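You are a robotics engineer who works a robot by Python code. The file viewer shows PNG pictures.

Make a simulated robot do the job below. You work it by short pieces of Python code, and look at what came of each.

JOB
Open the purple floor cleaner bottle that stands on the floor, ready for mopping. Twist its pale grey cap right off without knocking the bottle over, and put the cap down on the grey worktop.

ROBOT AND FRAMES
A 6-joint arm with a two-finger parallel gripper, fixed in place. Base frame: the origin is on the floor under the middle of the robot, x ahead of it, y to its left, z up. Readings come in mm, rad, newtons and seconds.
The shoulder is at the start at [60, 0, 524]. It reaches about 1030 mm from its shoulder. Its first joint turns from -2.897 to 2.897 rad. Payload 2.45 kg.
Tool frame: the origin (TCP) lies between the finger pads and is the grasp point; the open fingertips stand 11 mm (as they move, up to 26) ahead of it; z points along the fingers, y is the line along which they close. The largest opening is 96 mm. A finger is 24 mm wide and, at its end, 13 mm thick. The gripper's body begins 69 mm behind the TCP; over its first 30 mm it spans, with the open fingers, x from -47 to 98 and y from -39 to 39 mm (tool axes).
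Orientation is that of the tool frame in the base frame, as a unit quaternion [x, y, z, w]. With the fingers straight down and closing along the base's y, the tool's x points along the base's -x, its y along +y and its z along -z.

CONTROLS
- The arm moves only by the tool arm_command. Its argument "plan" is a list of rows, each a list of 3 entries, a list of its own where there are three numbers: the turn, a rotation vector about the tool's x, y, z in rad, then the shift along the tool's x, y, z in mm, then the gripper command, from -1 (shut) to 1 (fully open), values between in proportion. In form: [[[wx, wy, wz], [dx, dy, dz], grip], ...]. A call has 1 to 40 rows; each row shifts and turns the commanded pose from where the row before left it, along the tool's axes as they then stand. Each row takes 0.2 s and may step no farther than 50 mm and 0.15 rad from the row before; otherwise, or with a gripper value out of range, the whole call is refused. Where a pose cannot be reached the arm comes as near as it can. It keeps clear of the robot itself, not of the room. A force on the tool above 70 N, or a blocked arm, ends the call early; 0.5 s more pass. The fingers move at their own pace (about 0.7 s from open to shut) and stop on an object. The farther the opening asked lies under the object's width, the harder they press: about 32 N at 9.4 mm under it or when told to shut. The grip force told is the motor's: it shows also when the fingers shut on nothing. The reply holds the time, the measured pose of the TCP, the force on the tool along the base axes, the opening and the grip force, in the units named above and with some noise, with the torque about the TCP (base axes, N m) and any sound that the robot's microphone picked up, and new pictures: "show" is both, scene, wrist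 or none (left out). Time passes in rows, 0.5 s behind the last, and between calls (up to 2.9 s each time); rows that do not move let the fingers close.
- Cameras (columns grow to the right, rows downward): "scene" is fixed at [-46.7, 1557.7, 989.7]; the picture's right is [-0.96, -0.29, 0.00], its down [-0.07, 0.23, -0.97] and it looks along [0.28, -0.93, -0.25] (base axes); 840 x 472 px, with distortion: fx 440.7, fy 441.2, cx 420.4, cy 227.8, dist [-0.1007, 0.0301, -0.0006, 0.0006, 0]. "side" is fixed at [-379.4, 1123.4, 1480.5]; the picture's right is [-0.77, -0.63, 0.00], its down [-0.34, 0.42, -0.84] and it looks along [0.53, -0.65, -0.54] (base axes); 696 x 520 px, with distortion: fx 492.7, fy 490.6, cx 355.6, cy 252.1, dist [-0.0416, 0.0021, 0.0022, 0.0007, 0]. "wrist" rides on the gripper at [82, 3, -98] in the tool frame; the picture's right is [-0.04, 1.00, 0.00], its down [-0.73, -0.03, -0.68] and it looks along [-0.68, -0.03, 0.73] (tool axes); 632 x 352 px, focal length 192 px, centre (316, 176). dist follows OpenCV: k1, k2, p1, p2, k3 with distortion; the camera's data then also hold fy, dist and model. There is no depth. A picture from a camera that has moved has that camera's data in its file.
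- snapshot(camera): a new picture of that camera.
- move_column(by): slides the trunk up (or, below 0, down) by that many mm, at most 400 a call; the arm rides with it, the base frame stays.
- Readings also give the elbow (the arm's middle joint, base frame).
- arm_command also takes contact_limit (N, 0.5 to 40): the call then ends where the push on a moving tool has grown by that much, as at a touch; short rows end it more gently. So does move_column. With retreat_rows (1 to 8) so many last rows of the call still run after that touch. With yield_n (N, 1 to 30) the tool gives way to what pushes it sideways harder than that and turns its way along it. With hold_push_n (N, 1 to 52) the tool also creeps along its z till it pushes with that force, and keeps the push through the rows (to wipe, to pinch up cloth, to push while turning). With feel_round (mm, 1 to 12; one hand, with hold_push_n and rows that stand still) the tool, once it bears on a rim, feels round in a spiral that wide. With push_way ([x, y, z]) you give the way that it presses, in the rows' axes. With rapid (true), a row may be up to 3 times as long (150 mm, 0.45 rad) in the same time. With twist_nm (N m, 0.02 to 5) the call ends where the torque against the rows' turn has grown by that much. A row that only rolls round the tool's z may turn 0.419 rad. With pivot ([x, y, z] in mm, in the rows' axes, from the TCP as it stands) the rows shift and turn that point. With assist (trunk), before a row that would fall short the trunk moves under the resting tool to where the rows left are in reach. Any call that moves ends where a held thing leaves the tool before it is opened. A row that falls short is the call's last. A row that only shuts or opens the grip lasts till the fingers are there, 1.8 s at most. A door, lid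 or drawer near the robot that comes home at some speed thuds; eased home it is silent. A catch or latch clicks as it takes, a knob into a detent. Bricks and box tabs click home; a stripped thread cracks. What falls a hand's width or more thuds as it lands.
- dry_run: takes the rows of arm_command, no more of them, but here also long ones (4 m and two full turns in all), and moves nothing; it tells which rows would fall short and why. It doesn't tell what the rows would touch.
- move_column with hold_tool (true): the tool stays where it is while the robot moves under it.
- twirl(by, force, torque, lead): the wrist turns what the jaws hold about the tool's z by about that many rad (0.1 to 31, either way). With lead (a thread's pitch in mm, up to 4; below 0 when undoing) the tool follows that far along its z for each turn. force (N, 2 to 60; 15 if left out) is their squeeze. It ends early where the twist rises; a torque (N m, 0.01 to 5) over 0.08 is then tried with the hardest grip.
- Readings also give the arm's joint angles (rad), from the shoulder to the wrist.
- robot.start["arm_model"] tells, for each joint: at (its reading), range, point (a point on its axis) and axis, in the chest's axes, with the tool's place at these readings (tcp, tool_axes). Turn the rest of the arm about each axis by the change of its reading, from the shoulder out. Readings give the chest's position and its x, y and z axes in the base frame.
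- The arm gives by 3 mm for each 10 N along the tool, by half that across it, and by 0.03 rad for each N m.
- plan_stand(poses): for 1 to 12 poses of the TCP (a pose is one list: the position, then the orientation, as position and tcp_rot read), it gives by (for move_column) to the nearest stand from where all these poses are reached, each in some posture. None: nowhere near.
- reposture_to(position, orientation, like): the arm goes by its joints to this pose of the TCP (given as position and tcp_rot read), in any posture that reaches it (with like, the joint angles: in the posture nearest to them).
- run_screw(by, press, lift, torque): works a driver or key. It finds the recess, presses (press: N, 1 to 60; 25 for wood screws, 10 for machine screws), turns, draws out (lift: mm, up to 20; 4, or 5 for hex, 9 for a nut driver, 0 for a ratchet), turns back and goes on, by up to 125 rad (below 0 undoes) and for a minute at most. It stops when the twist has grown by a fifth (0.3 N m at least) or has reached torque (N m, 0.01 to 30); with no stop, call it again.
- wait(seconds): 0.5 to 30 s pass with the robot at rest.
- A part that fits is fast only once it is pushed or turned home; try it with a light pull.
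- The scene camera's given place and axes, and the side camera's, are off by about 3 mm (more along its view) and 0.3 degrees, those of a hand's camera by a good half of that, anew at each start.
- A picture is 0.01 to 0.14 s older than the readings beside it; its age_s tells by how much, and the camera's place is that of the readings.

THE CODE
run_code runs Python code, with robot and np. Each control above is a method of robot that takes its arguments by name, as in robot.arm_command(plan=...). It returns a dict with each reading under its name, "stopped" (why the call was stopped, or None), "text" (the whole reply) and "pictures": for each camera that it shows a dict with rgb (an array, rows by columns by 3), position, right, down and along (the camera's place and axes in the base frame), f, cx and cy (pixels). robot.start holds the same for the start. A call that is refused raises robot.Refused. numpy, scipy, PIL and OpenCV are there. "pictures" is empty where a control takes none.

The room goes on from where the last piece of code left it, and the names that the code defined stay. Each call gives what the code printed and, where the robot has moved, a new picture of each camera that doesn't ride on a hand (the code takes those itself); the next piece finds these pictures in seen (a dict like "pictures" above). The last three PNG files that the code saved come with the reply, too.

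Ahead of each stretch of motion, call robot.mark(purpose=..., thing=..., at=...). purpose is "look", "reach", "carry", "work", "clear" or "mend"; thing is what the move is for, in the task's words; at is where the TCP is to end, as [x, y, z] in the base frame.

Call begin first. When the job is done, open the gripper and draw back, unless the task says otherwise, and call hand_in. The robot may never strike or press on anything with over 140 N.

Request:
begin()

```text
The code runs in /workdir/runs/start0.
clock: 0.0
position: [361.7, 58.7, 847.7]
tcp_rot: [0.0, 1.0, 0.001, 0.0]
force: [-0.6, 0.6, -0.2]
moment: [0.03, 0.0, 0.01]
grip_width: 96.1
grip_force: 0.0
joint angles: [-0.192, -0.232, 0.0, 1.56, 0.0, 1.813, 0.192]
elbow: [3.0, -11.7, 940.7]
trunk travel left (down, up): [-59.0, 91.0]
chest position: [0.4, 0.6, 524.0]
chest axes: [[1.0, 0.0, 0.0], [0.0, 1.0, -0.0001], [0.0, 0.0001, 1.0]]
at 0 s; pictures: scene, side
```

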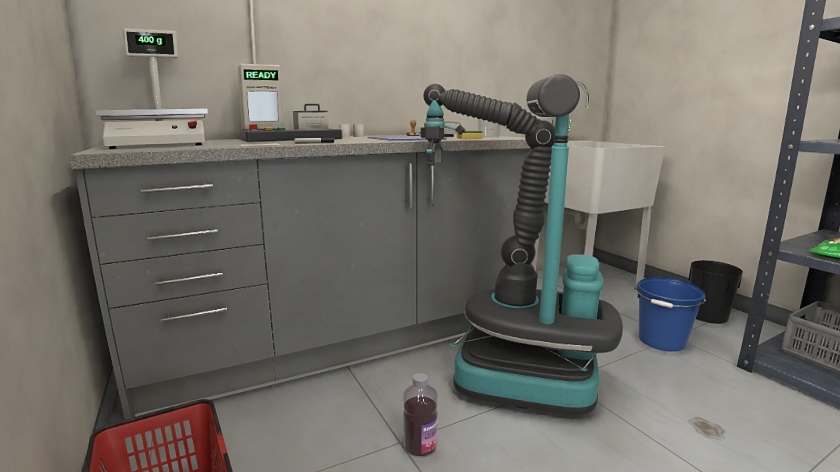

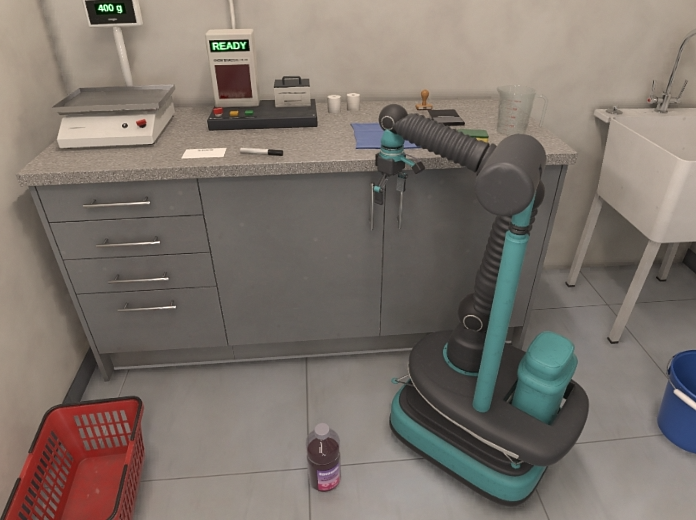

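```python
import cv2, json
from PIL import Image
s=robot.start
for k,v in s.items():
    if k!='pictures': print(k, v)
for k,p in s['pictures'].items():
    print(k,{a:(b if a!='rgb' else b.shape) for a,b in p.items()})
def save(rgb,name,box=None,sc=1):
    im=Image.fromarray(np.asarray(rgb).astype(np.uint8))
    if box: im=im.crop(box)
    im=im.resize((int(im.width*sc),int(im.height*sc)),Image.BICUBIC)
    im.save(name)
w=robot.snapshot(camera='wrist')
print(w.keys())
save(w['pictures']['wrist']['rgb'],'w.png',sc=2)
save(s['pictures']['scene']['rgb'],'a.png',(360,350,480,470),7)
save(s['pictures']['side']['rgb'],'b.png',(270,400,380,510),7)
```

```text
stopped None
text clock: 0.0
position: [361.7, 58.7, 847.7]
tcp_rot: [0.0, 1.0, 0.001, 0.0]
force: [-0.6, 0.6, -0.2]
moment: [0.03, 0.0, 0.01]
grip_width: 96.1
grip_force: 0.0
joint angles: [-0.192, -0.232, 0.0, 1.56, 0.0, 1.813, 0.192]
elbow: [3.0, -11.7, 940.7]
trunk travel left (down, up): [-59.0, 91.0]
chest position: [0.4, 0.6, 524.0]
chest axes: [[1.0, 0.0, 0.0], [0.0, 1.0, -0.0001], [0.0, 0.0001, 1.0]]
clock 0.0
position [361.7, 58.7, 847.7]
tcp_rot [0.0, 1.0, 0.001, 0.0]
force [-0.6, 0.6, -0.2]
moment [0.03, 0.0, 0.01]
grip_width 96.1
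grip_force 0.0
joint angles [-0.192, -0.232, 0.0, 1.56, 0.0, 1.813, 0.192]
elbow [3.0, -11.7, 940.7]
trunk travel left (down, up) [-59.0, 91.0]
chest position [0.4, 0.6, 524.0]
chest axes [[1.0, 0.0, 0.0], [0.0, 1.0, -0.0001], [0.0, 0.0001, 1.0]]
arm_model {'at': [-0.19111, -0.23143, 0.0, 1.5605, 0.0, 1.81252, 0.19129], 'range': [[-2.86234, 2.86234], [-1.46608, 2.05949], [0.0, 0.0], [0.03491, 2.56563], [-2.86234, 2.86234], [-2.00713, 2.00713], [-3.00197, 3.00197]], 'point': [[60.0, 0.0, -174.9], [60.0, -0.1, 0.1], [31.9, -5.5, 121.5], [4.6, -10.8, 414.2], [112.3, 10.0, 482.5], [361.2, 58.2, 545.0], [361.2, 58.2, 475.0]], 'axis': [[0.0, 0.0001, -1.0], [-0.19, 0.9818, 0.0001], [0.0, 0.0, 0.0], [-0.19, 0.9818, 0.0001], [0.9532, 0.1845, 0.2395], [-0.19, 0.9818, 0.0], [0.0001, 0.0001, -1.0]], 'slides': [False, False, False, False, False, False, False], 'tcp': [361.2, 58.2, 323.4], 'tool_axes': [[-1.0, 0.0001, -0.0001], [0.0001, 1.0, 0.0001], [0.0001, 0.0001, -1.0]]}
scene {'position': array([ -46.7, 1557.7,  989.7]), 'right': array([-0.9569, -0.2906,  0.    ]), 'down': array([-0.0713,  0.2348, -0.9694]), 'along': array([ 0.2817, -0.9276, -0.2454]), 'f': 440.7, 'cx': 420.4, 'cy': 227.8, 'fy': 441.2, 'dist': array([-0.1007,  0.0301, -0.0006,  0.0006,  0.    ]), 'model': 'radial', 'age_s': 0.047, 'rgb': (472, 840, 3)}
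wrist {'position': array([278.5,  62.9, 945.9]), 'right': array([4.000e-02, 9.992e-01, 3.000e-04]), 'down': array([ 0.7335, -0.0296,  0.6789]), 'along': array([ 0.6785, -0.0269, -0.7342]), 'f': 191.8, 'cx': 316.0, 'cy': 176.0, 'age_s': 0.028, 'rgb': (352, 632, 3)}
side {'position': array([-379.4, 1123.4, 1480.5]), 'right': array([-0.7734, -0.6339,  0.    ]), 'down': array([-0.3441,  0.4199, -0.8398]), 'along': array([ 0.5323, -0.6495, -0.5429]), 'f': 492.7, 'cx': 355.6, 'cy': 252.1, 'fy': 490.6, 'dist': array([-0.0416,  0.0021,  0.0022,  0.0007,  0.    ]), 'model': 'radial', 'age_s': 0.028, 'rgb': (520, 696, 3)}
dict_keys(['stopped', 'text', 'taken', 'pictures'])
at 0 s; pictures: w.png, a.png, b.png
```

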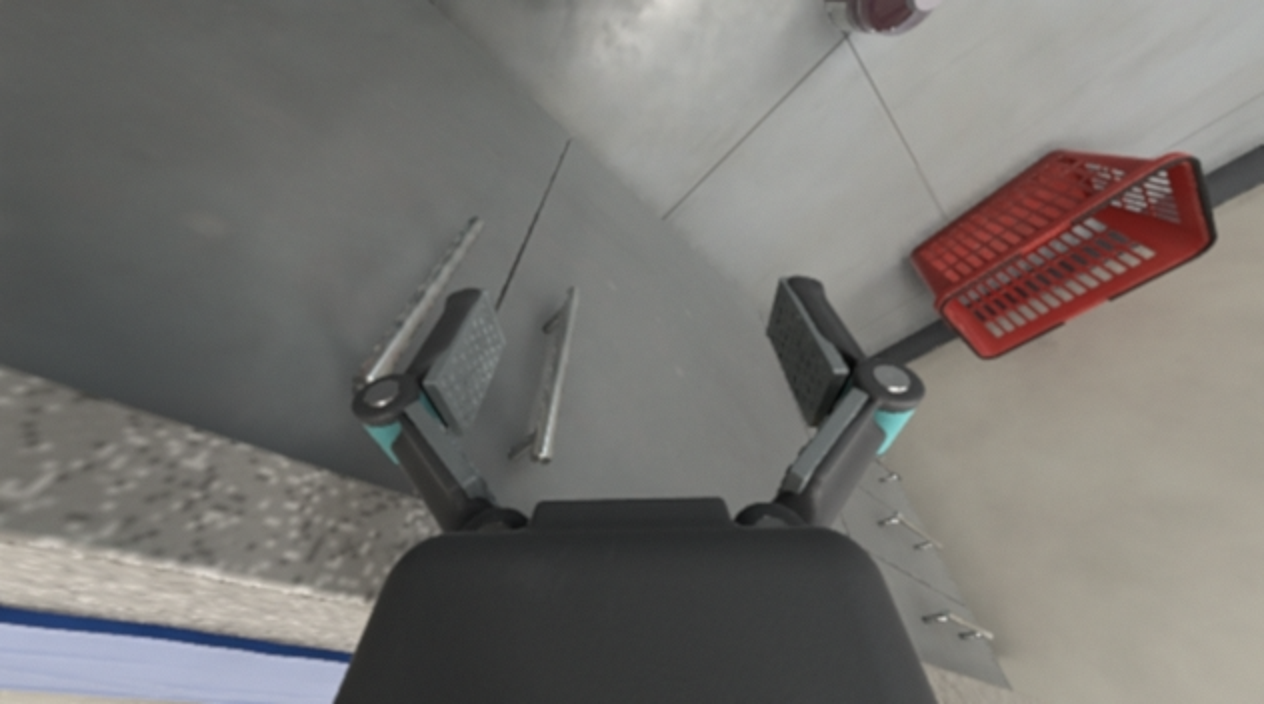

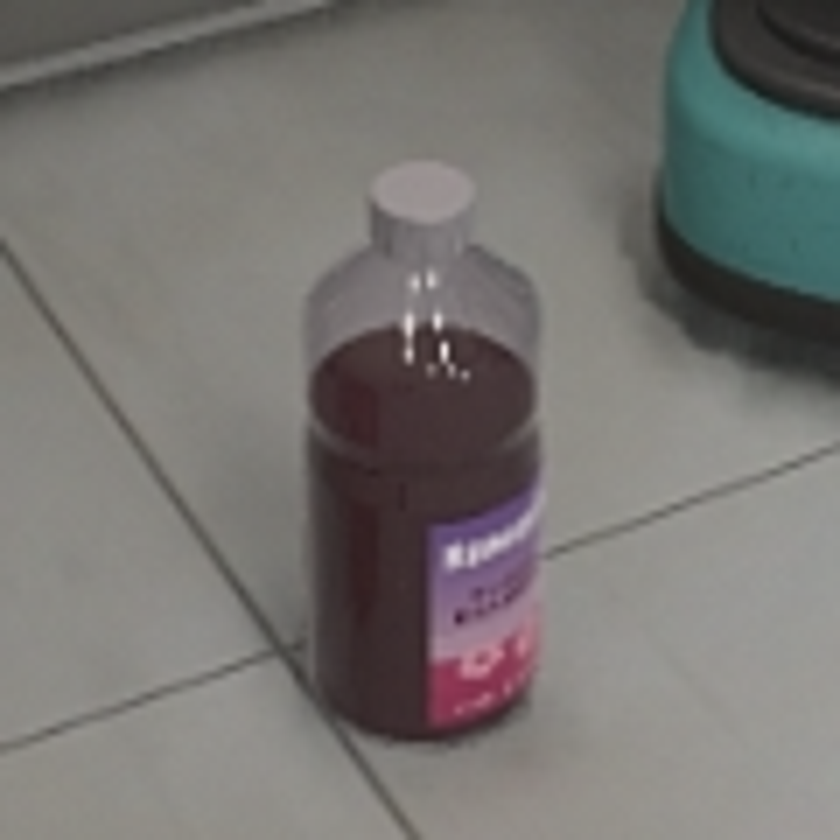

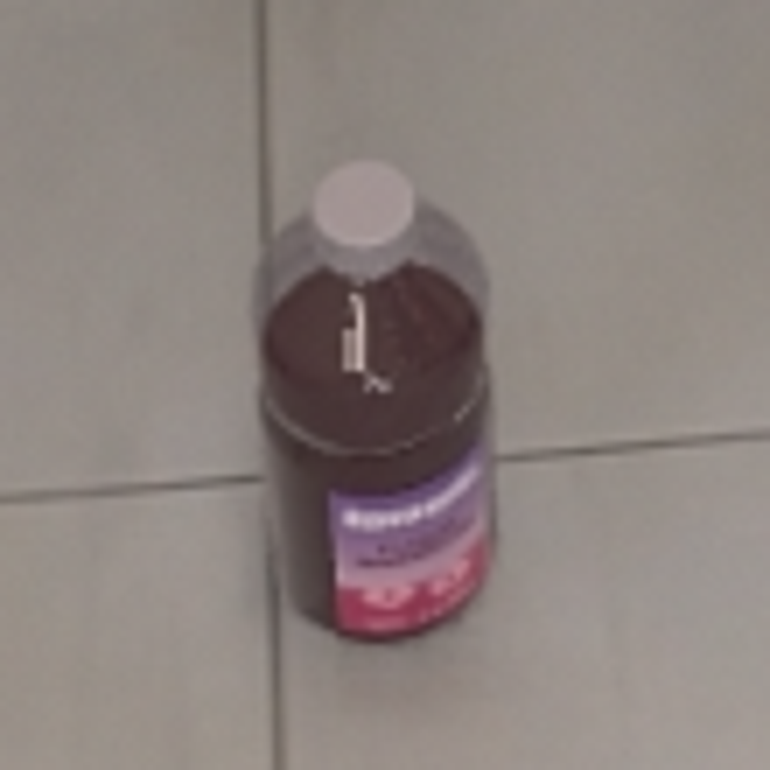

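```python
from scipy.spatial.transform import Rotation as Rot
def KD(p):
    K=np.array([[p['f'],0,p['cx']],[0,p.get('fy',p['f']),p['cy']],[0,0,1.]])
    return K,np.array(p.get('dist',np.zeros(5)),float)
def ray(p,u,v):
    K,D=KD(p)
    x,y=cv2.undistortPoints(np.array([[[u,v]]],float),K,D)[0,0]
    d=p['right']*x+p['down']*y+p['along']
    return np.array(p['position'],float),d/np.linalg.norm(d)
def proj(p,X):
    X=np.atleast_2d(X).astype(float)-p['position']
    c=np.stack([X@p['right'],X@p['down'],X@p['along']],1)
    K,D=KD(p)
    return cv2.projectPoints(c,np.zeros(3),np.zeros(3),K,D)[0][:,0]
def tri(*rs):
    A=np.zeros((3,3));b=np.zeros(3)
    for o,d in rs:
        M=np.eye(3)-np.outer(d,d);A+=M;b+=M@o
    X=np.linalg.solve(A,b)
    return X.round(1),[round(float(np.linalg.norm(np.cross(X-o,d))),1) for o,d in rs]
def onz(r,z):
    o,d=r;return (o+d*(z-o[2])/d[2]).round(1)
S=s['pictures']['scene'];D=s['pictures']['side'];W=w['pictures']['wrist']
def cr(box,sc,u,v): return box[0]+(u+.5)/sc-.5, box[1]+(v+.5)/sc-.5
r1=ray(S,*cr((360,350),7,423,192));r2=ray(D,*cr((270,400),7,364,202))
cap,e=tri(r1,r2);print(cap,e)
print('dia',104/7/440*((cap-S['position'])@S['along']), 100/7/492*((cap-D['position'])@D['along']))
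print('foot front',onz(ray(S,*cr((360,350),7,424,742)),0),onz(ray(D,*cr((270,400),7,385,640)),0))
print('body dia',235/7/440*((cap-[0,0,80]-S['position'])@S['along']))
save(S['rgb'],'a.png',(220,70,560,220),4)
save(D['rgb'],'b.png',(170,60,590,240),3.5)
```

```text
[290.9 461.5 245. ] [4.0, 4.0]
dia 43.71668431168832 42.31874825783973
foot front [272.  511.8   0. ] [260.8 498.    0. ]
body dia 100.28078853896103
at 0 s; pictures: a.png, b.png
```

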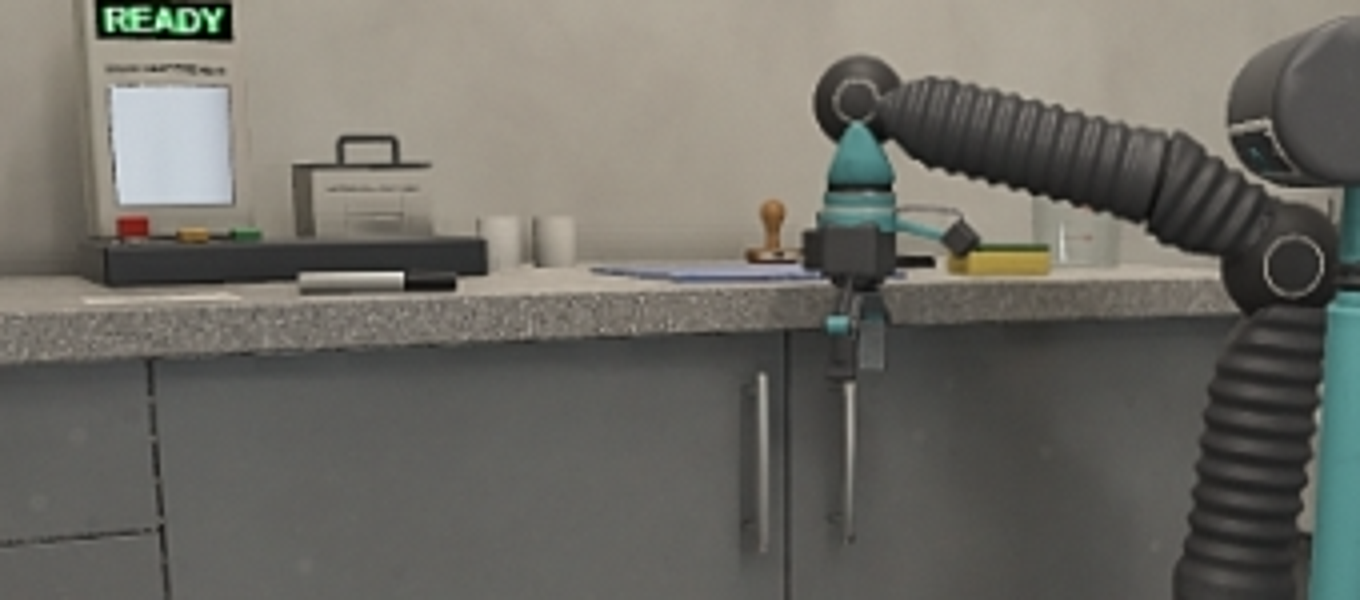

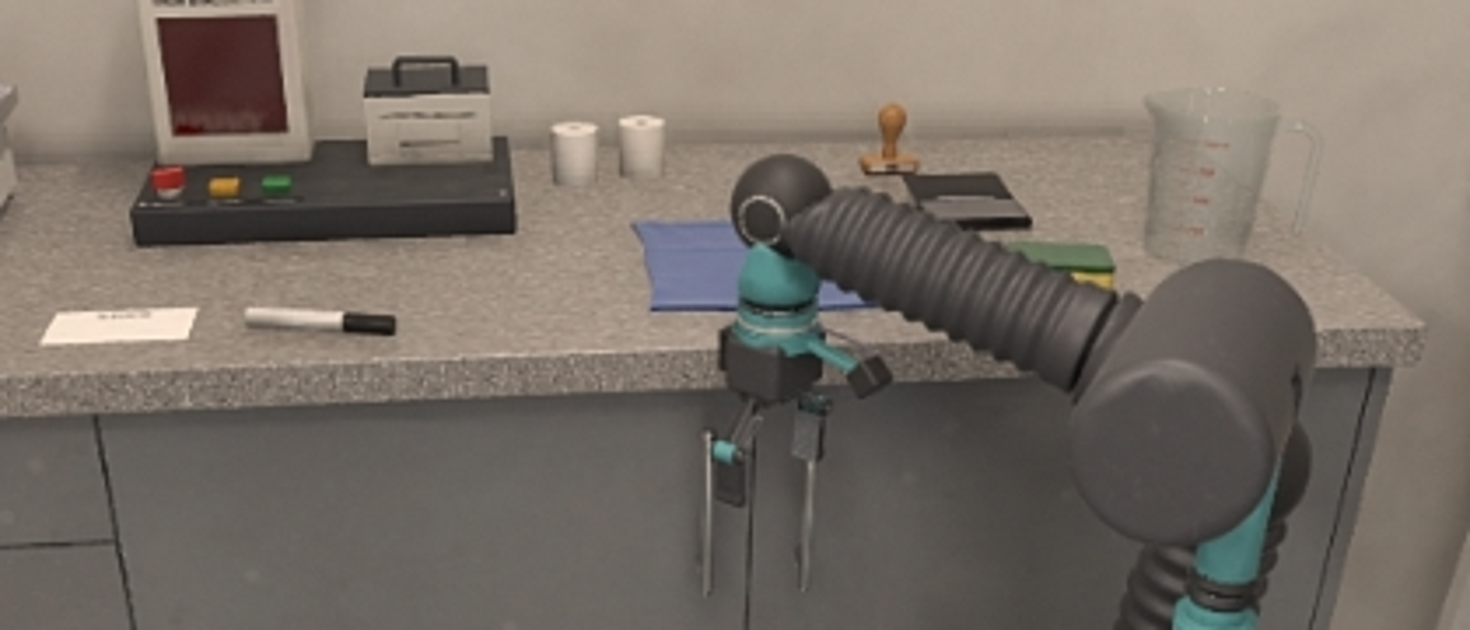

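```python
def sc_(u,v): return ray(S,*cr((220,70),4,u,v))
def sd_(u,v): return ray(D,*cr((170,60),3.5,u,v))
for n,a,b in [('mkL',(300,282),(247,317)),('mkR',(456,280),(396,324)),('papFL',(82,303),(41,344)),('papFR',(241,298),(188,338)),('cloth',(668,280),(652,310)),('doorgap',(787,470),(750,520)),('hLb',(763,551),(707,596)),('hRb',(850,543),(804,590)),('boxR',(487,274),(515,232)),('boxL',(105,285),(137,246))]:
    print(n,tri(sc_(*a),sd_(*b)))
for z in (890,900,910):
    print(z,[onz(sd_(u,v),z) for u,v in [(0,377),(350,363),(700,351),(950,341),(1424,324)]])
    print('  wrist',[onz(ray(W,u/2,v/2),z) for u,v in [(0,533),(200,570),(360,598)]])
print('tcp',proj(S,s['position']),proj(D,s['position']))
save(S['rgb'],'a.png',(400,60,660,430),3)
save(D['rgb'],'b.png',(360,90,620,520),2.5)
```

```text
mkL (array([812.4, 228. , 918.2]), [5.5, 5.5])
mkR (array([701.5, 153. , 916.2]), [4.9, 4.9])
papFL (array([931.1, 364.4, 907.4]), [3.9, 3.9])
papFR (array([840.7, 273.9, 906.5]), [4.4, 4.4])
cloth (array([575.4, -43.8, 904.6]), [0.5, 0.5])
doorgap (array([456. , -42.8, 726.3]), [0.6, 0.6])
hLb (array([468.1,   2.1, 657. ]), [3.4, 3.4])
hRb (array([402.2, -64.4, 656.8]), [4.8, 4.8])
boxR (array([ 806.1, -111.6,  908.7]), [5.6, 5.6])
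boxL (array([1072.7,  156.8,  910.1]), [4.6, 4.6])
890 [array([942.2, 406. , 890. ]), array([725.4, 193.3, 890. ]), array([503.3, -22.8, 890. ]), array([ 343.5, -185.8,  890. ]), array([  24.8, -511.2,  890. ])]
  wrist [array([ 407.8, -164.7,  890. ]), array([ 446.9, -124.5,  890. ]), array([488. , -78.1, 890. ])]
900 [array([919.8, 418.1, 900. ]), array([706.7, 209.1, 900. ]), array([488.3,  -3.4, 900. ]), array([ 331.3, -163.6,  900. ]), array([  17.9, -483.5,  900. ])]
  wrist [array([ 384.7, -124. ,  900. ]), array([416.7, -91. , 900. ]), array([450.5, -52.9, 900. ])]
910 [array([897.5, 430.3, 910. ]), array([688. , 224.8, 910. ]), array([473.4,  16. , 910. ]), array([ 319. , -141.5,  910. ]), array([  11.1, -455.8,  910. ])]
  wrist [array([361.6, -83.3, 910. ]), array([386.6, -57.4, 910. ]), array([413. , -27.7, 910. ])]
tcp [[433.19722283 158.23303149]] [[390.63076725 193.62700377]]
at 0 s; pictures: a.png, b.png
```

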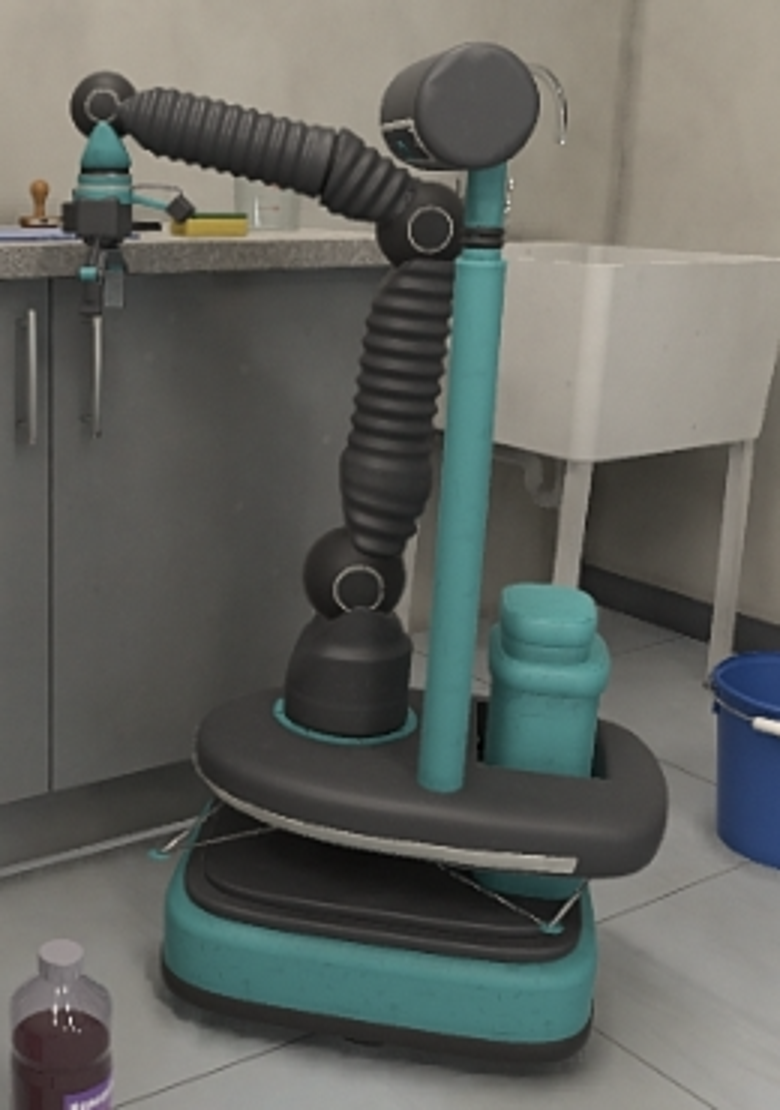

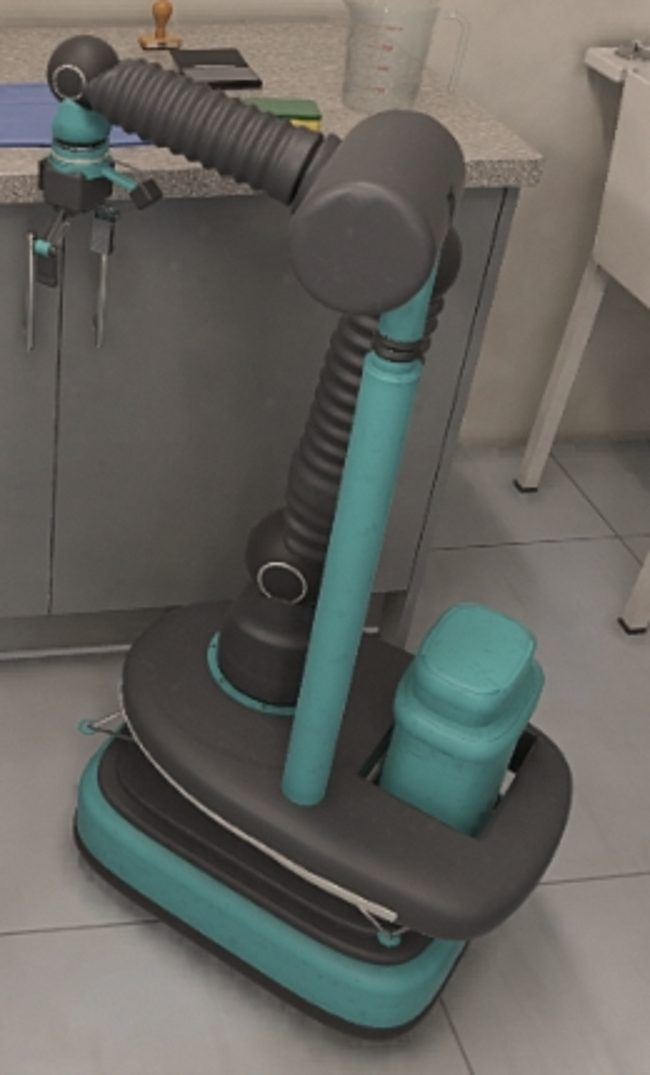

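```python
R0=Rot.from_quat([0,1,0,0])
def Ryaw(a): return Rot.from_rotvec([0,0,a])*R0
def rows_from(poses,p,R,grips):
    out=[];p=np.array(p,float)
    for i,(q,Q) in enumerate(poses):
        g=grips[i] if hasattr(grips,'__len__') else grips
        out.append([[float(x) for x in (R.inv()*Q).as_rotvec()],[float(x) for x in R.inv().apply(np.array(q)-p)],float(g)])
        p=np.array(q,float);R=Q
    return out
def ease(n,ramp=3):
    v=np.array([min(1,(i+1)/(ramp+.5),(n-i)/(ramp+.5)) for i in range(n)]);return np.cumsum(v)/v.sum()
def line(p,R,q,Q,n,ramp=3):
    p=np.array(p,float);q=np.array(q,float);rv=(Q*R.inv()).as_rotvec()
    return [(p+(q-p)*t,Rot.from_rotvec(rv*t)*R) for t in ease(n,ramp)]
def pose(r): return np.array(r['position'],float),Rot.from_quat(r['tcp_rot'])
for P in ([[291,461,235,*Ryaw(-1.5).as_quat()]],[[634,59,915,0,1,0,0]],[[634,59,945,0,1,0,0]],[[620,50,945,0,1,0,0],[291,461,235,*Ryaw(-1.5).as_quat()]],[[600,50,950,0,1,0,0]]):
    print(robot.plan_stand(poses=[[float(x) for x in a] for a in P])['text'])
p,R=pose(s)
pl=rows_from(line(p,R,[291,461,320],Ryaw(-1.6),20),p,R,1)
print(robot.dry_run(plan=pl+[[[0,0,0],[0,0,85],1]]+[[[0,0,-0.4],[0,0,0],-1]]*14)['text'])
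```

```text
by: 0.0
by: None
by: None
by: None
by: None
every row is in reach
at 0 s; pictures: scene, side
```

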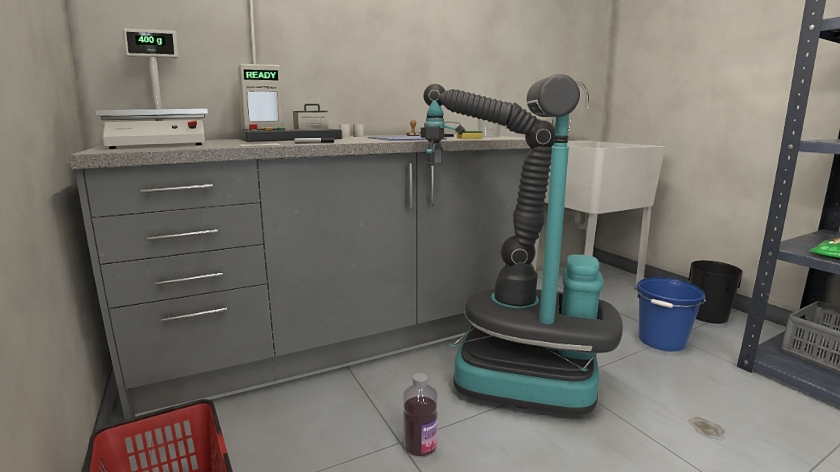

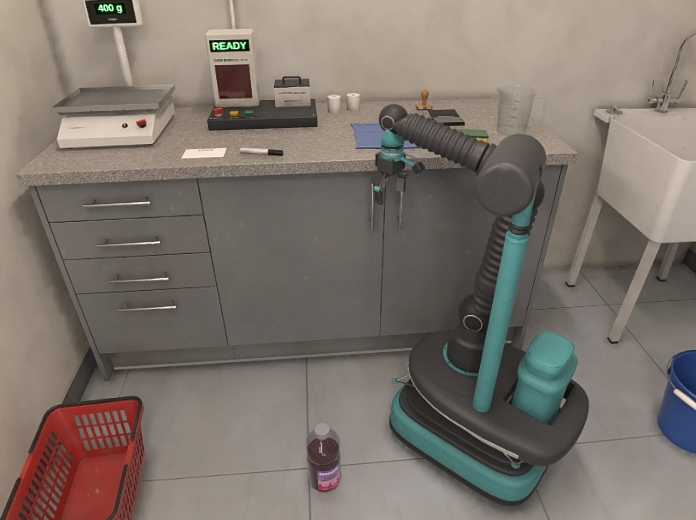

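```python
for x,y in [(480,-70),(520,-30),(560,5),(590,25),(610,35)]:
    o=[]
    for z in (915,930,945,960):
        o.append(robot.plan_stand(poses=[[x,y,z,0,1,0,0]])['text'])
    print(x,y,o)
for tilt in (0.05,0.1,0.2):
    Q=Rot.from_rotvec([0,-tilt,0])*R0
    print(tilt,Q.apply([0,0,1]).round(2),[robot.plan_stand(poses=[[610,30,z,*map(float,Q.as_quat())]])['text'] for z in (915,945,970)])
```

```text
480 -70 ['by: None', 'by: None', 'by: None', 'by: None']
520 -30 ['by: None', 'by: None', 'by: None', 'by: None']
560 5 ['by: None', 'by: None', 'by: None', 'by: None']
590 25 ['by: None', 'by: None', 'by: None', 'by: None']
610 35 ['by: None', 'by: None', 'by: None', 'by: None']
0.05 [ 0.05  0.   -1.  ] ['by: None', 'by: None', 'by: None']
0.1 [ 0.1  0.  -1. ] ['by: None', 'by: None', 'by: None']
0.2 [ 0.2   0.   -0.98] ['by: None', 'by: None', 'by: None']
at 0 s; pictures: scene, side
```

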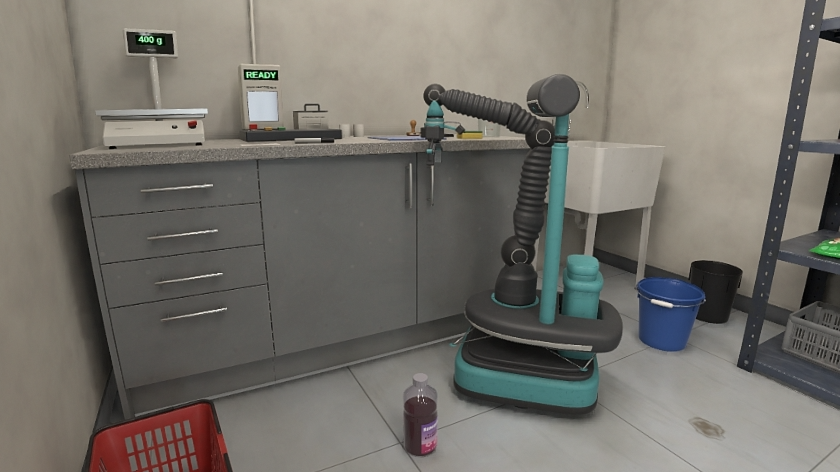

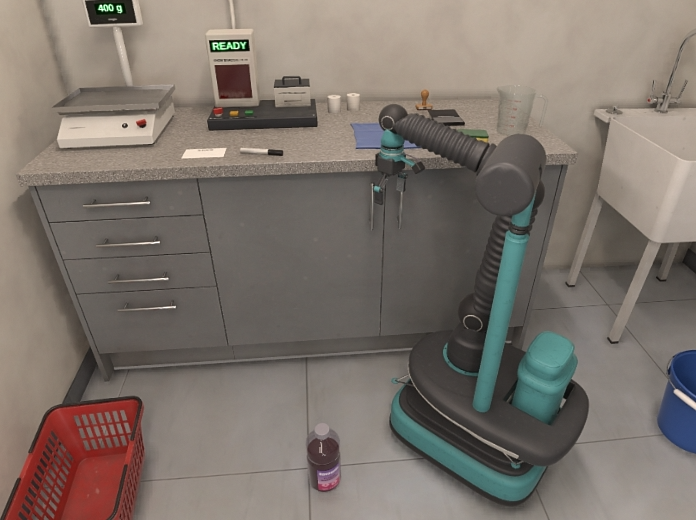

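```python
from scipy.optimize import least_squares
M=s['arm_model']
def fk(q,cz=524.,pts=False):
    T=np.eye(4);P=[]
    for i in range(7):
        a=np.array(M['axis'][i]);pt=np.array(M['point'][i])
        P.append(T[:3,:3]@pt+T[:3,3]+[.4,.6,cz])
        if np.linalg.norm(a)<.5: continue
        Rm=Rot.from_rotvec(a/np.linalg.norm(a)*(q[i]-M['at'][i])).as_matrix()
        A=np.eye(4);A[:3,:3]=Rm;A[:3,3]=pt-Rm@pt;T=T@A
    p=T[:3,:3]@np.array(M['tcp'])+T[:3,3]+[.4,.6,cz]
    R=Rot.from_matrix(T[:3,:3]@np.array(M['tool_axes']).T)
    return (p,R,np.array(P)) if pts else (p,R)
idx=[0,1,3,4,5,6];lo=np.array(M['range'])[idx,0];hi=np.array(M['range'])[idx,1]
def ik(p,R,cz=524.,q0=None):
    q0=np.array(M['at'] if q0 is None else q0,float)
    def f(x):
        q=np.zeros(7);q[idx]=x;a,b=fk(q,cz)
        return np.r_[a-p,300*(b*R.inv()).as_rotvec()]
    r=least_squares(f,np.clip(q0[idx],lo+1e-3,hi-1e-3),bounds=(lo,hi));q=np.zeros(7);q[idx]=r.x
    return q.round(3),round(float(np.linalg.norm(r.fun)),1)
for x,y in [(480,-70),(560,5),(590,25),(620,40)]:
    for z in (915,940):
        print(x,y,z,ik([x,y,z],R0,615))
for tilt in (0.2,0.3,0.4,0.5,0.7,1.0):
    Q=Rot.from_rotvec([0,-tilt,0])*R0
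    print(tilt,[robot.plan_stand(poses=[[610,30,z,*map(float,Q.as_quat())]])['text'] for z in (915,945,970)],ik([610,30,915],Q,615))
p,R=pose(s)
for tgt in ([590,25,915],[590,25,915-90],[590,25,945-90],[620,40,915-90],[620,40,935-90]):
    print(tgt,robot.dry_run(plan=rows_from([(tgt,R0)],p,R,1))['text'])
for z in (760,800,825,850,880): print(z,robot.plan_stand(poses=[[590,25,z,0,1,0,0]])['text'])
```

```text
480 -70 915 (array([ 0.166,  0.035,  0.   ,  1.358, -0.   ,  1.748, -0.166]), 0.0)
480 -70 940 (array([ 0.166,  0.056,  0.   ,  1.266, -0.   ,  1.82 , -0.166]), 0.0)
560 5 915 (array([-0.009,  0.232,  0.   ,  1.11 , -0.   ,  1.799,  0.009]), 0.0)
560 5 940 (array([-0.009,  0.261,  0.   ,  1.001, -0.   ,  1.88 ,  0.009]), 0.0)
590 25 915 (array([-0.046,  0.324,  0.   ,  0.98 , -0.   ,  1.838,  0.046]), 0.0)
590 25 940 (array([-0.046,  0.361,  0.   ,  0.854, -0.   ,  1.927,  0.046]), 0.0)
620 40 915 (array([-0.07 ,  0.43 ,  0.   ,  0.818, -0.   ,  1.894,  0.07 ]), 0.0)
620 40 940 (array([-0.07 ,  0.484,  0.   ,  0.656, -0.   ,  2.002,  0.07 ]), 0.0)
0.2 ['by: None', 'by: None', 'by: None'] (array([-0.058,  0.247,  0.   ,  1.101, -0.012,  1.593,  0.057]), 0.0)
0.3 ['by: None', 'by: None', 'by: None'] (array([-0.061,  0.183,  0.   ,  1.204, -0.018,  1.456,  0.06 ]), 0.0)
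0.4 ['by: 0.0', 'by: None', 'by: None'] (array([-0.064,  0.122,  0.   ,  1.302, -0.026,  1.319,  0.065]), 0.0)
0.5 ['by: 0.0', 'by: 0.0', 'by: None'] (array([-0.066,  0.065,  0.   ,  1.396, -0.035,  1.182,  0.071]), 0.0)
0.7 ['by: 0.0', 'by: 0.0', 'by: 0.0'] (array([-0.072, -0.035,  0.   ,  1.574, -0.059,  0.905,  0.092]), 0.0)
1.0 ['by: 0.0', 'by: 0.0', 'by: 0.0'] (array([-0.081, -0.148,  0.   ,  1.817, -0.149,  0.479,  0.176]), 0.0)
[590, 25, 915] would fall short: row 1 (row 1: joint 5 at its end (1 is at the shoulder); short by 61.0 mm and 0.0 rad; the last pose is in reach with the trunk moved by 50.0 mm; with assist the robot looks for a place from which the rows are in reach)
[590, 25, 825] every row is in reach
[590, 25, 855] every row is in reach
[620, 40, 825] every row is in reach
[620, 40, 845] every row is in reach
760 by: 0.0
800 by: 0.0
825 by: 0.0
850 by: 0.0
880 by: None
at 0 s; pictures: scene, side
```

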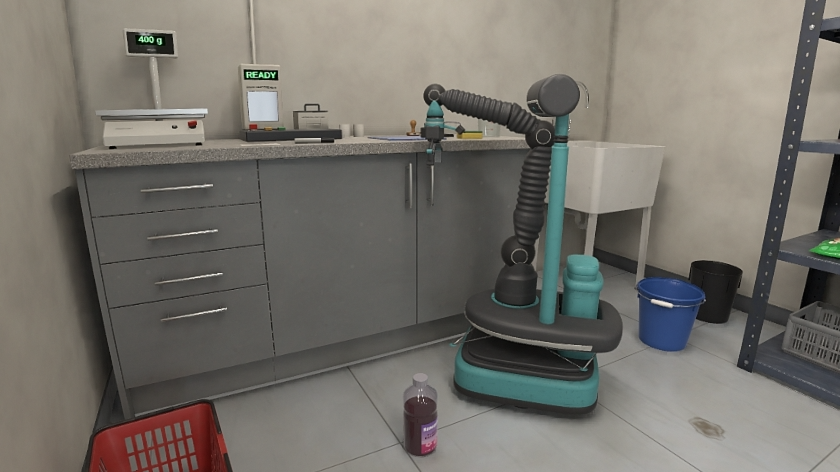

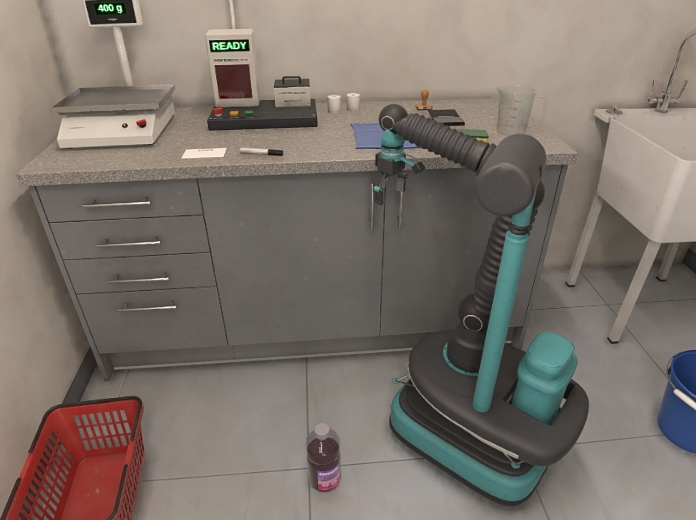

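```python
p,R=pose(s)
tg=[291,462,325];Q=Ryaw(-1.6)
print(ik(tg,Q,524,[-1.1,1,0,1.6,0,.5,2.7]))
ps=line(p,R,tg,Q,19)
pl=rows_from(ps,p,R,list(np.linspace(1,0.35,19)))
print(robot.dry_run(plan=pl)['text'])
robot.mark(purpose='reach',thing='pale grey cap of the floor cleaner bottle',at=[291,462,248])
r=robot.arm_command(plan=pl,show='wrist');print(r['text'])
r_hover=r
save(r['pictures']['wrist']['rgb'],'w.png',sc=2.5)
```

```text
(array([-1.107,  0.604,  0.   ,  1.949, -0.   ,  0.589,  2.708]), 0.0)
every row is in reach
clock: 4.5
position: [290.0, 459.8, 324.2]
tcp_rot: [0.717, 0.697, -0.002, 0.001]
force: [-0.8, -0.3, -0.1]
moment: [-0.04, 0.01, 0.0]
grip_width: 64.0
grip_force: 0.1
joint angles: [-1.108, 0.606, 0.0, 1.951, -0.005, 0.588, 2.712]
elbow: [180.6, 241.6, 842.8]
joints allow a turn about the tool's z of: [0.175, -5.585]
trunk travel left (down, up): [-59.0, 91.0]
chest position: [0.4, 0.7, 524.0]
chest axes: [[1.0, 0.0, 0.0], [0.0, 1.0, -0.0003], [0.0, 0.0003, 1.0]]
at 4 s; pictures: scene, side, w.png
```

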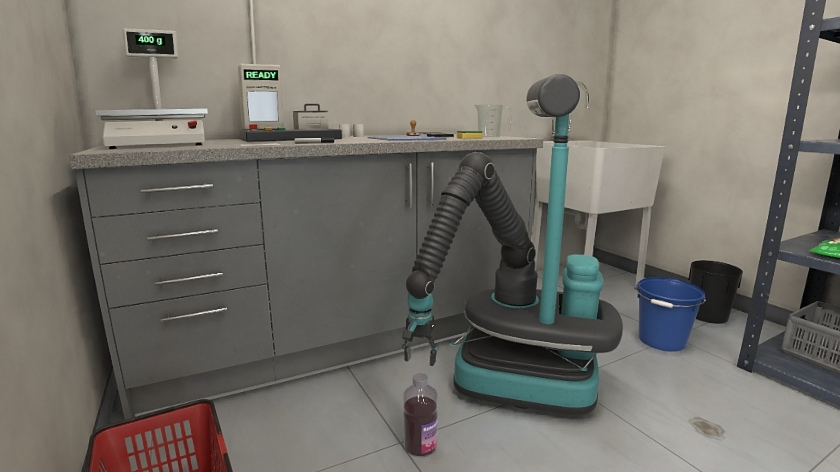

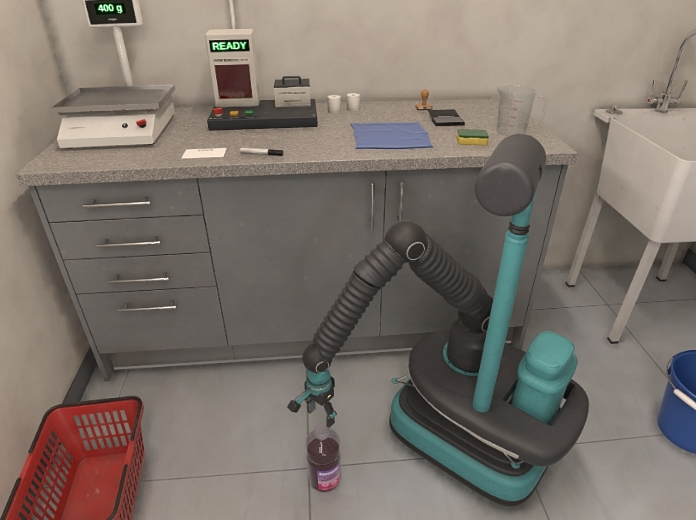

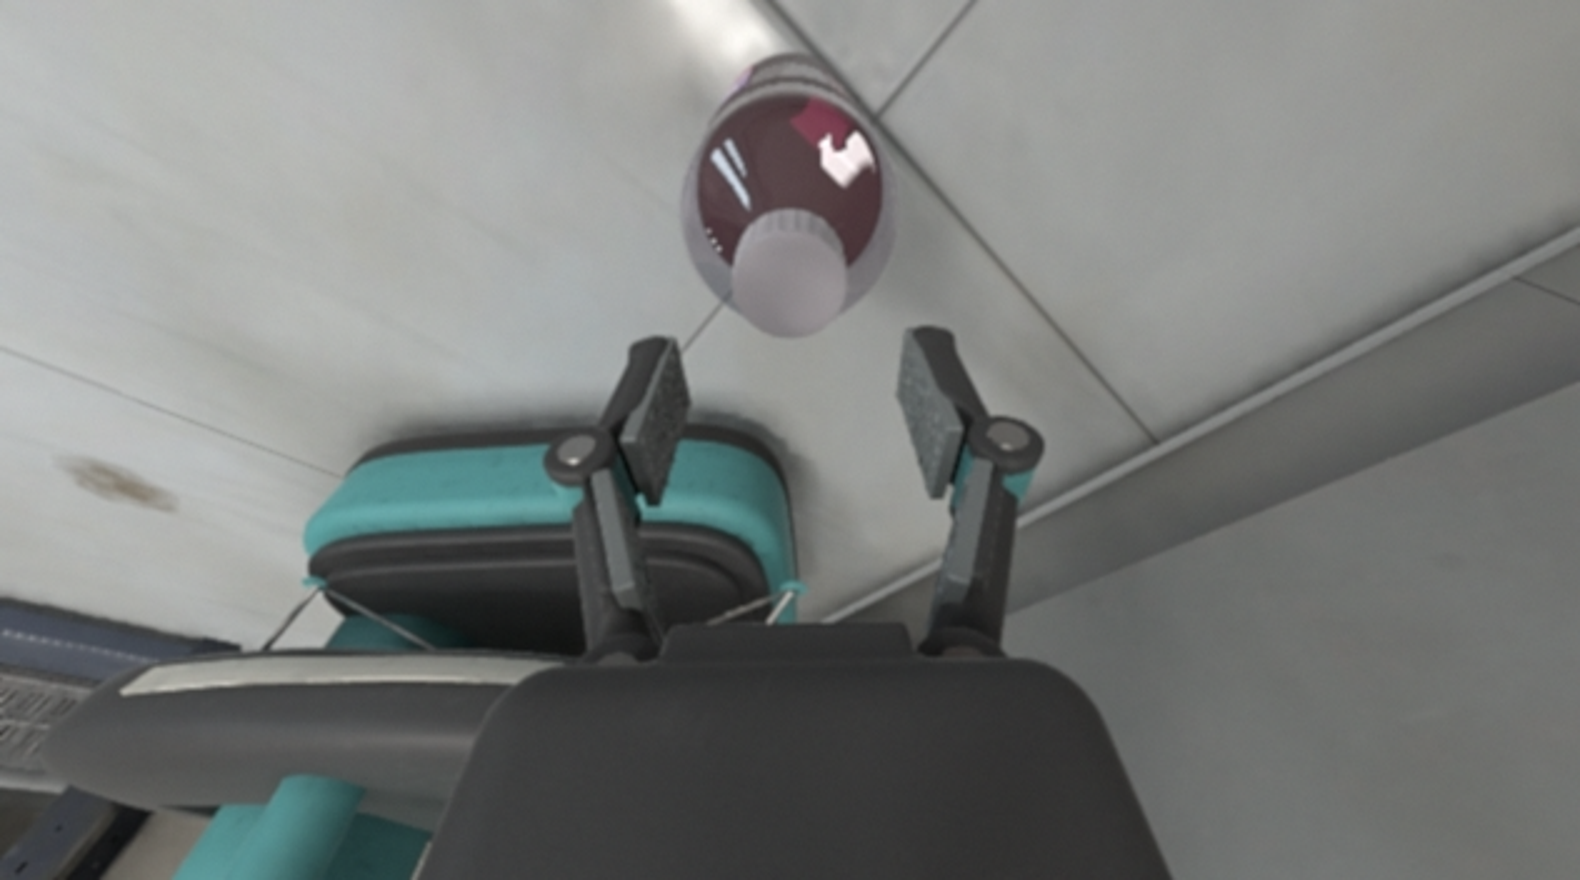

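```python
def avg(cam,n=8):
    ps=[robot.snapshot(camera=cam)['pictures'][cam] for _ in range(n)]
    p=dict(ps[-1]);p['rgb']=np.mean([q['rgb'].astype(float) for q in ps],0)
    for k in ('position','right','down','along'): p[k]=np.mean([q[k] for q in ps],0)
    return p
W1,S1,D1=avg('wrist'),avg('scene'),avg('side')
print({k:v for k,v in W1.items() if k!='rgb'})
save(W1['rgb'],'w.png',(236,60,396,210),7)
save(S1['rgb'],'a.png',(385,330,455,410),13)
save(D1['rgb'],'b.png',(285,390,355,460),13)
```

```text
{'position': array([294.4, 542.5, 421.2]), 'right': array([ 9.976e-01, -6.860e-02,  3.000e-04]), 'down': array([-0.0504, -0.7291,  0.6826]), 'along': array([-0.0466, -0.681 , -0.7308]), 'f': 191.8, 'cx': 316.0, 'cy': 176.0, 'age_s': 0.04}
at 4 s; pictures: w.png, a.png, b.png
```

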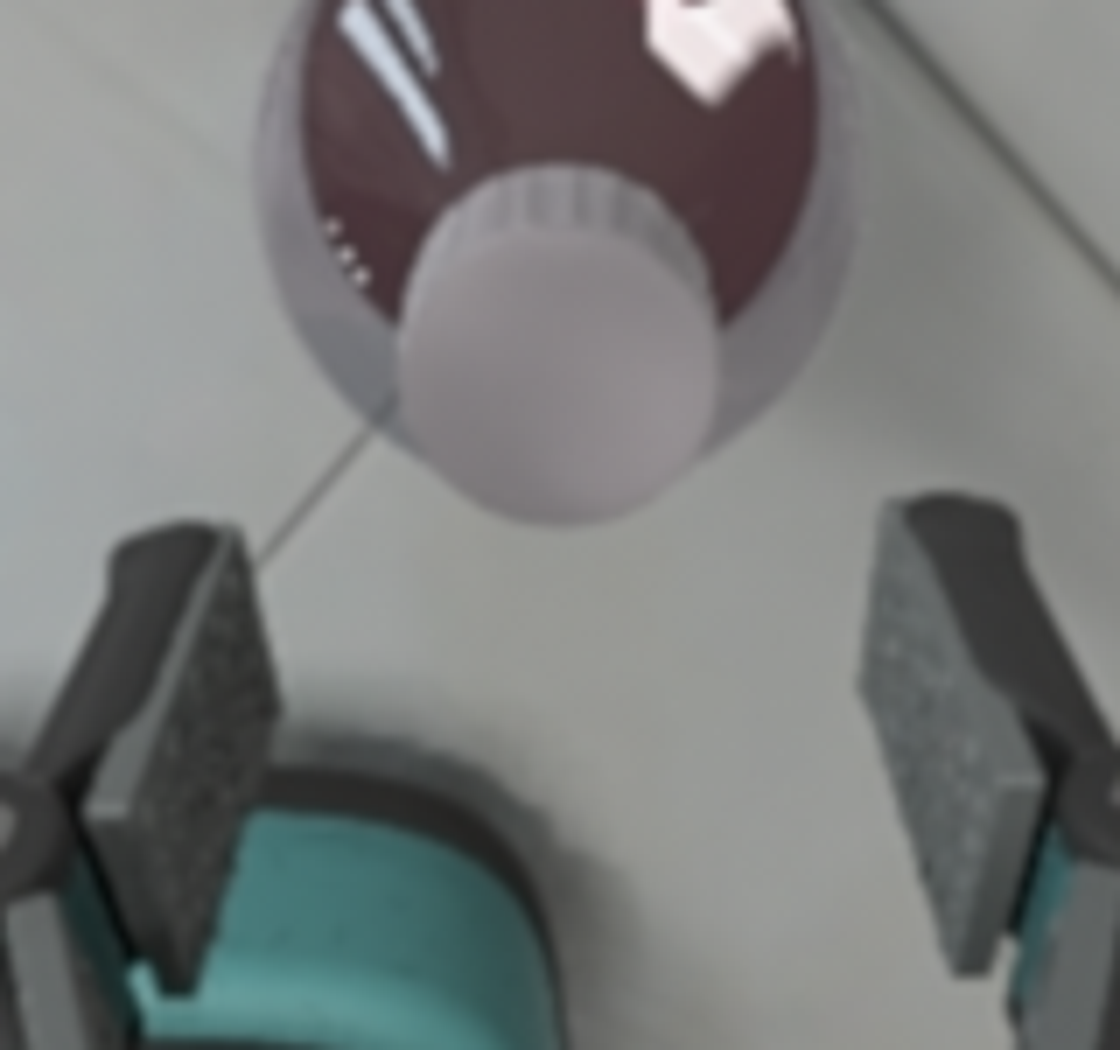

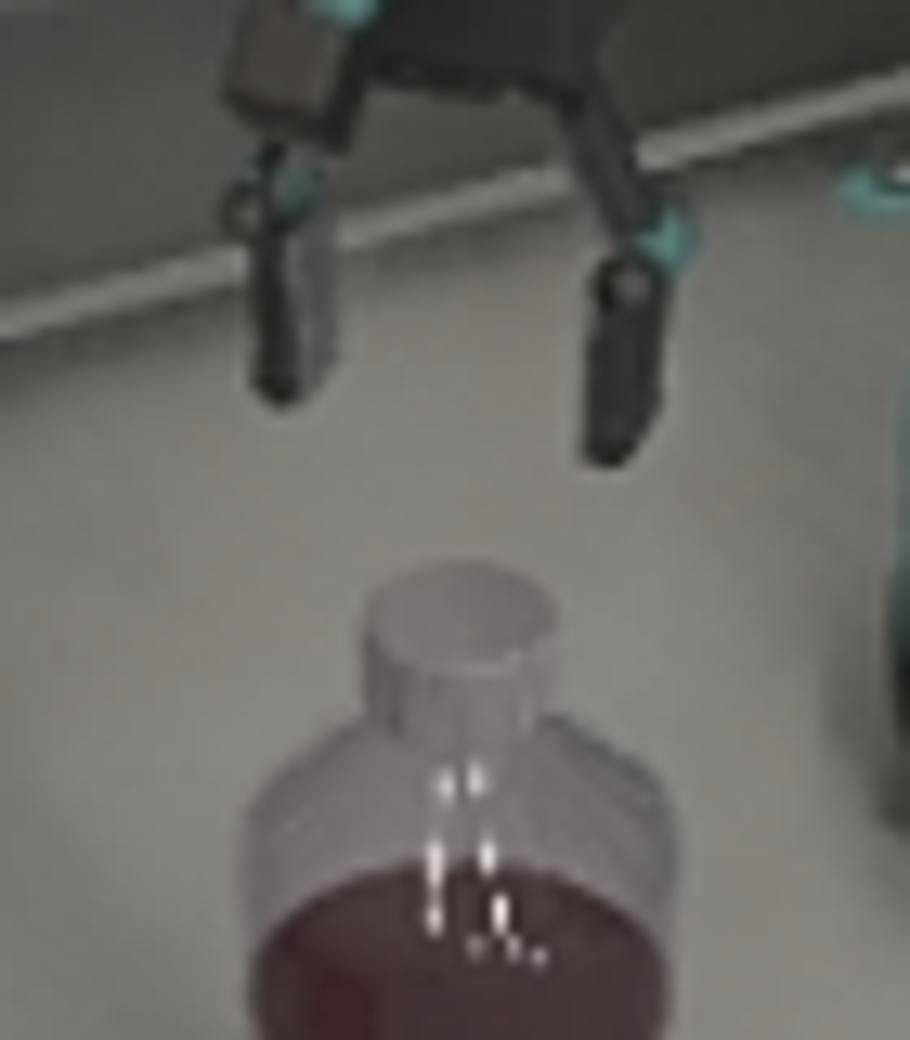

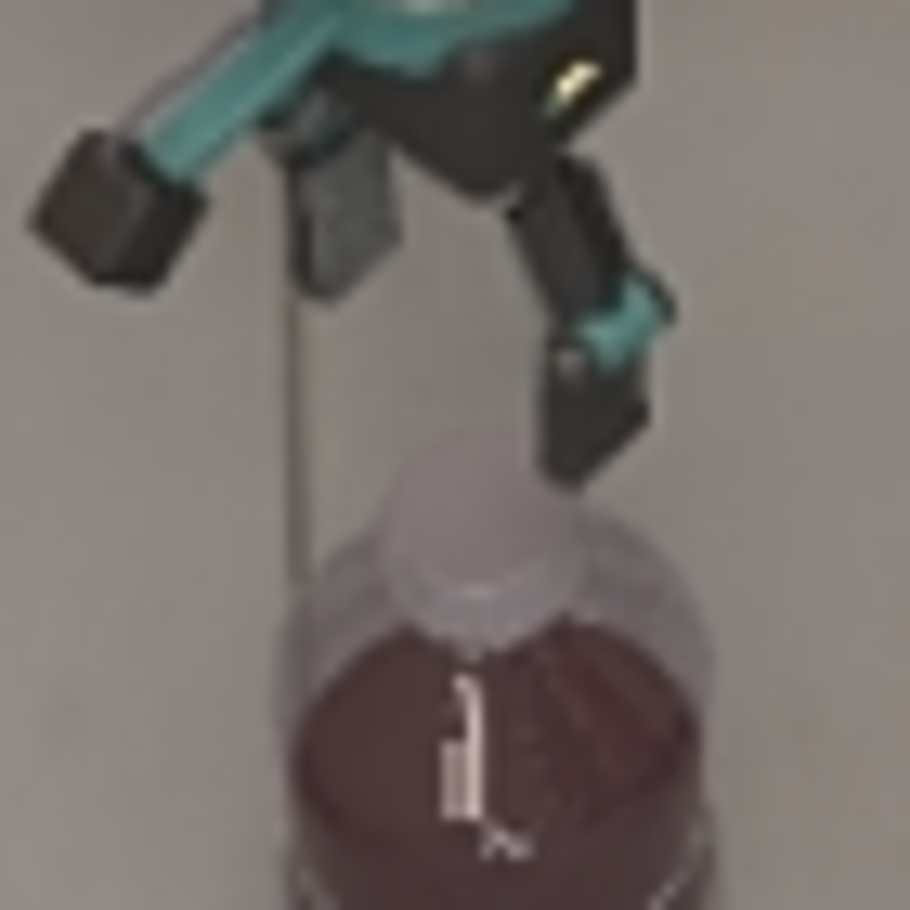

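```python
def wr(u,v): return ray(W1,*cr((236,60),7,u,v))
top=[(398,370),(410,435),(460,497),(560,527),(650,502),(705,445),(721,370),(685,282),(560,228),(440,278)]
def circ(P):
    A=np.c_[2*P[:,:2],np.ones(len(P))];c=np.linalg.lstsq(A,(P[:,:2]**2).sum(1),rcond=None)[0]
    rr=np.sqrt(c[2]+c[0]**2+c[1]**2);return c[:2].round(1),round(2*rr,1),np.std(np.linalg.norm(P[:,:2]-c[:2],axis=1)).round(2)
for z in (238,242,246,250): print(z,circ(np.array([onz(wr(*a),z) for a in top])))
for z in (218,222,226,230): print('low edge',onz(wr(562,163),z))
print(tri(wr(560,370),ray(S1,*cr((385,330),13,461,615))),tri(wr(560,370),r2))
p,R=pose(r)
def pad(u,v,y):
    o,d=wr(u,v);o=R.inv().apply(o-p);d=R.inv().apply(d);return (o+d*(y-o[1])/d[1]).round(1)
for a in [(236,528),(281,712),(130,816),(194,992)]: print(pad(*a,-32))
for a in [(884,502),(858,685),(1003,783),(953,972)]: print(pad(*a,32))
for cam,box in ((S1,(385,330)),(D1,(285,390))):
    print(((proj(cam,[p+R.apply([12,y,20]) for y in (37,-37)]+[[291,462,245],[291-6,462+20,245],[291-6,462+20,223]])-box+.5)*13).round())
```

```text
238 (array([288. , 455.5]), np.float64(46.0), np.float64(0.26))
242 (array([288.1, 457.4]), np.float64(45.0), np.float64(0.24))
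246 (array([288.3, 459.3]), np.float64(44.0), np.float64(0.23))
250 (array([288.4, 461.2]), np.float64(43.0), np.float64(0.23))
low edge [290. 480. 218.]
low edge [290.1 481.2 222. ]
low edge [290.2 482.4 226. ]
low edge [290.3 483.7 230. ]
(array([288.2, 460.2, 242.2]), [0.2, 0.2]) (array([288.8, 466.8, 257. ]), [0.3, 0.3])
[ 16.3 -32.   16. ]
[ -6.7 -32.   16.7]
[ 17.5 -32.  -25.9]
[ -2.7 -32.  -25.6]
[11.5 32.  24.7]
[-12.2  32.   25.2]
[ 15.2  32.  -22.7]
[ -7.3  32.  -21.8]
[[281. 374.]
 [594. 430.]
 [446. 607.]
 [446. 659.]
 [446. 743.]]
[[336. 295.]
 [574. 474.]
 [491. 522.]
 [450. 594.]
 [454. 654.]]
at 4 s; pictures: none, as the robot has not moved
```

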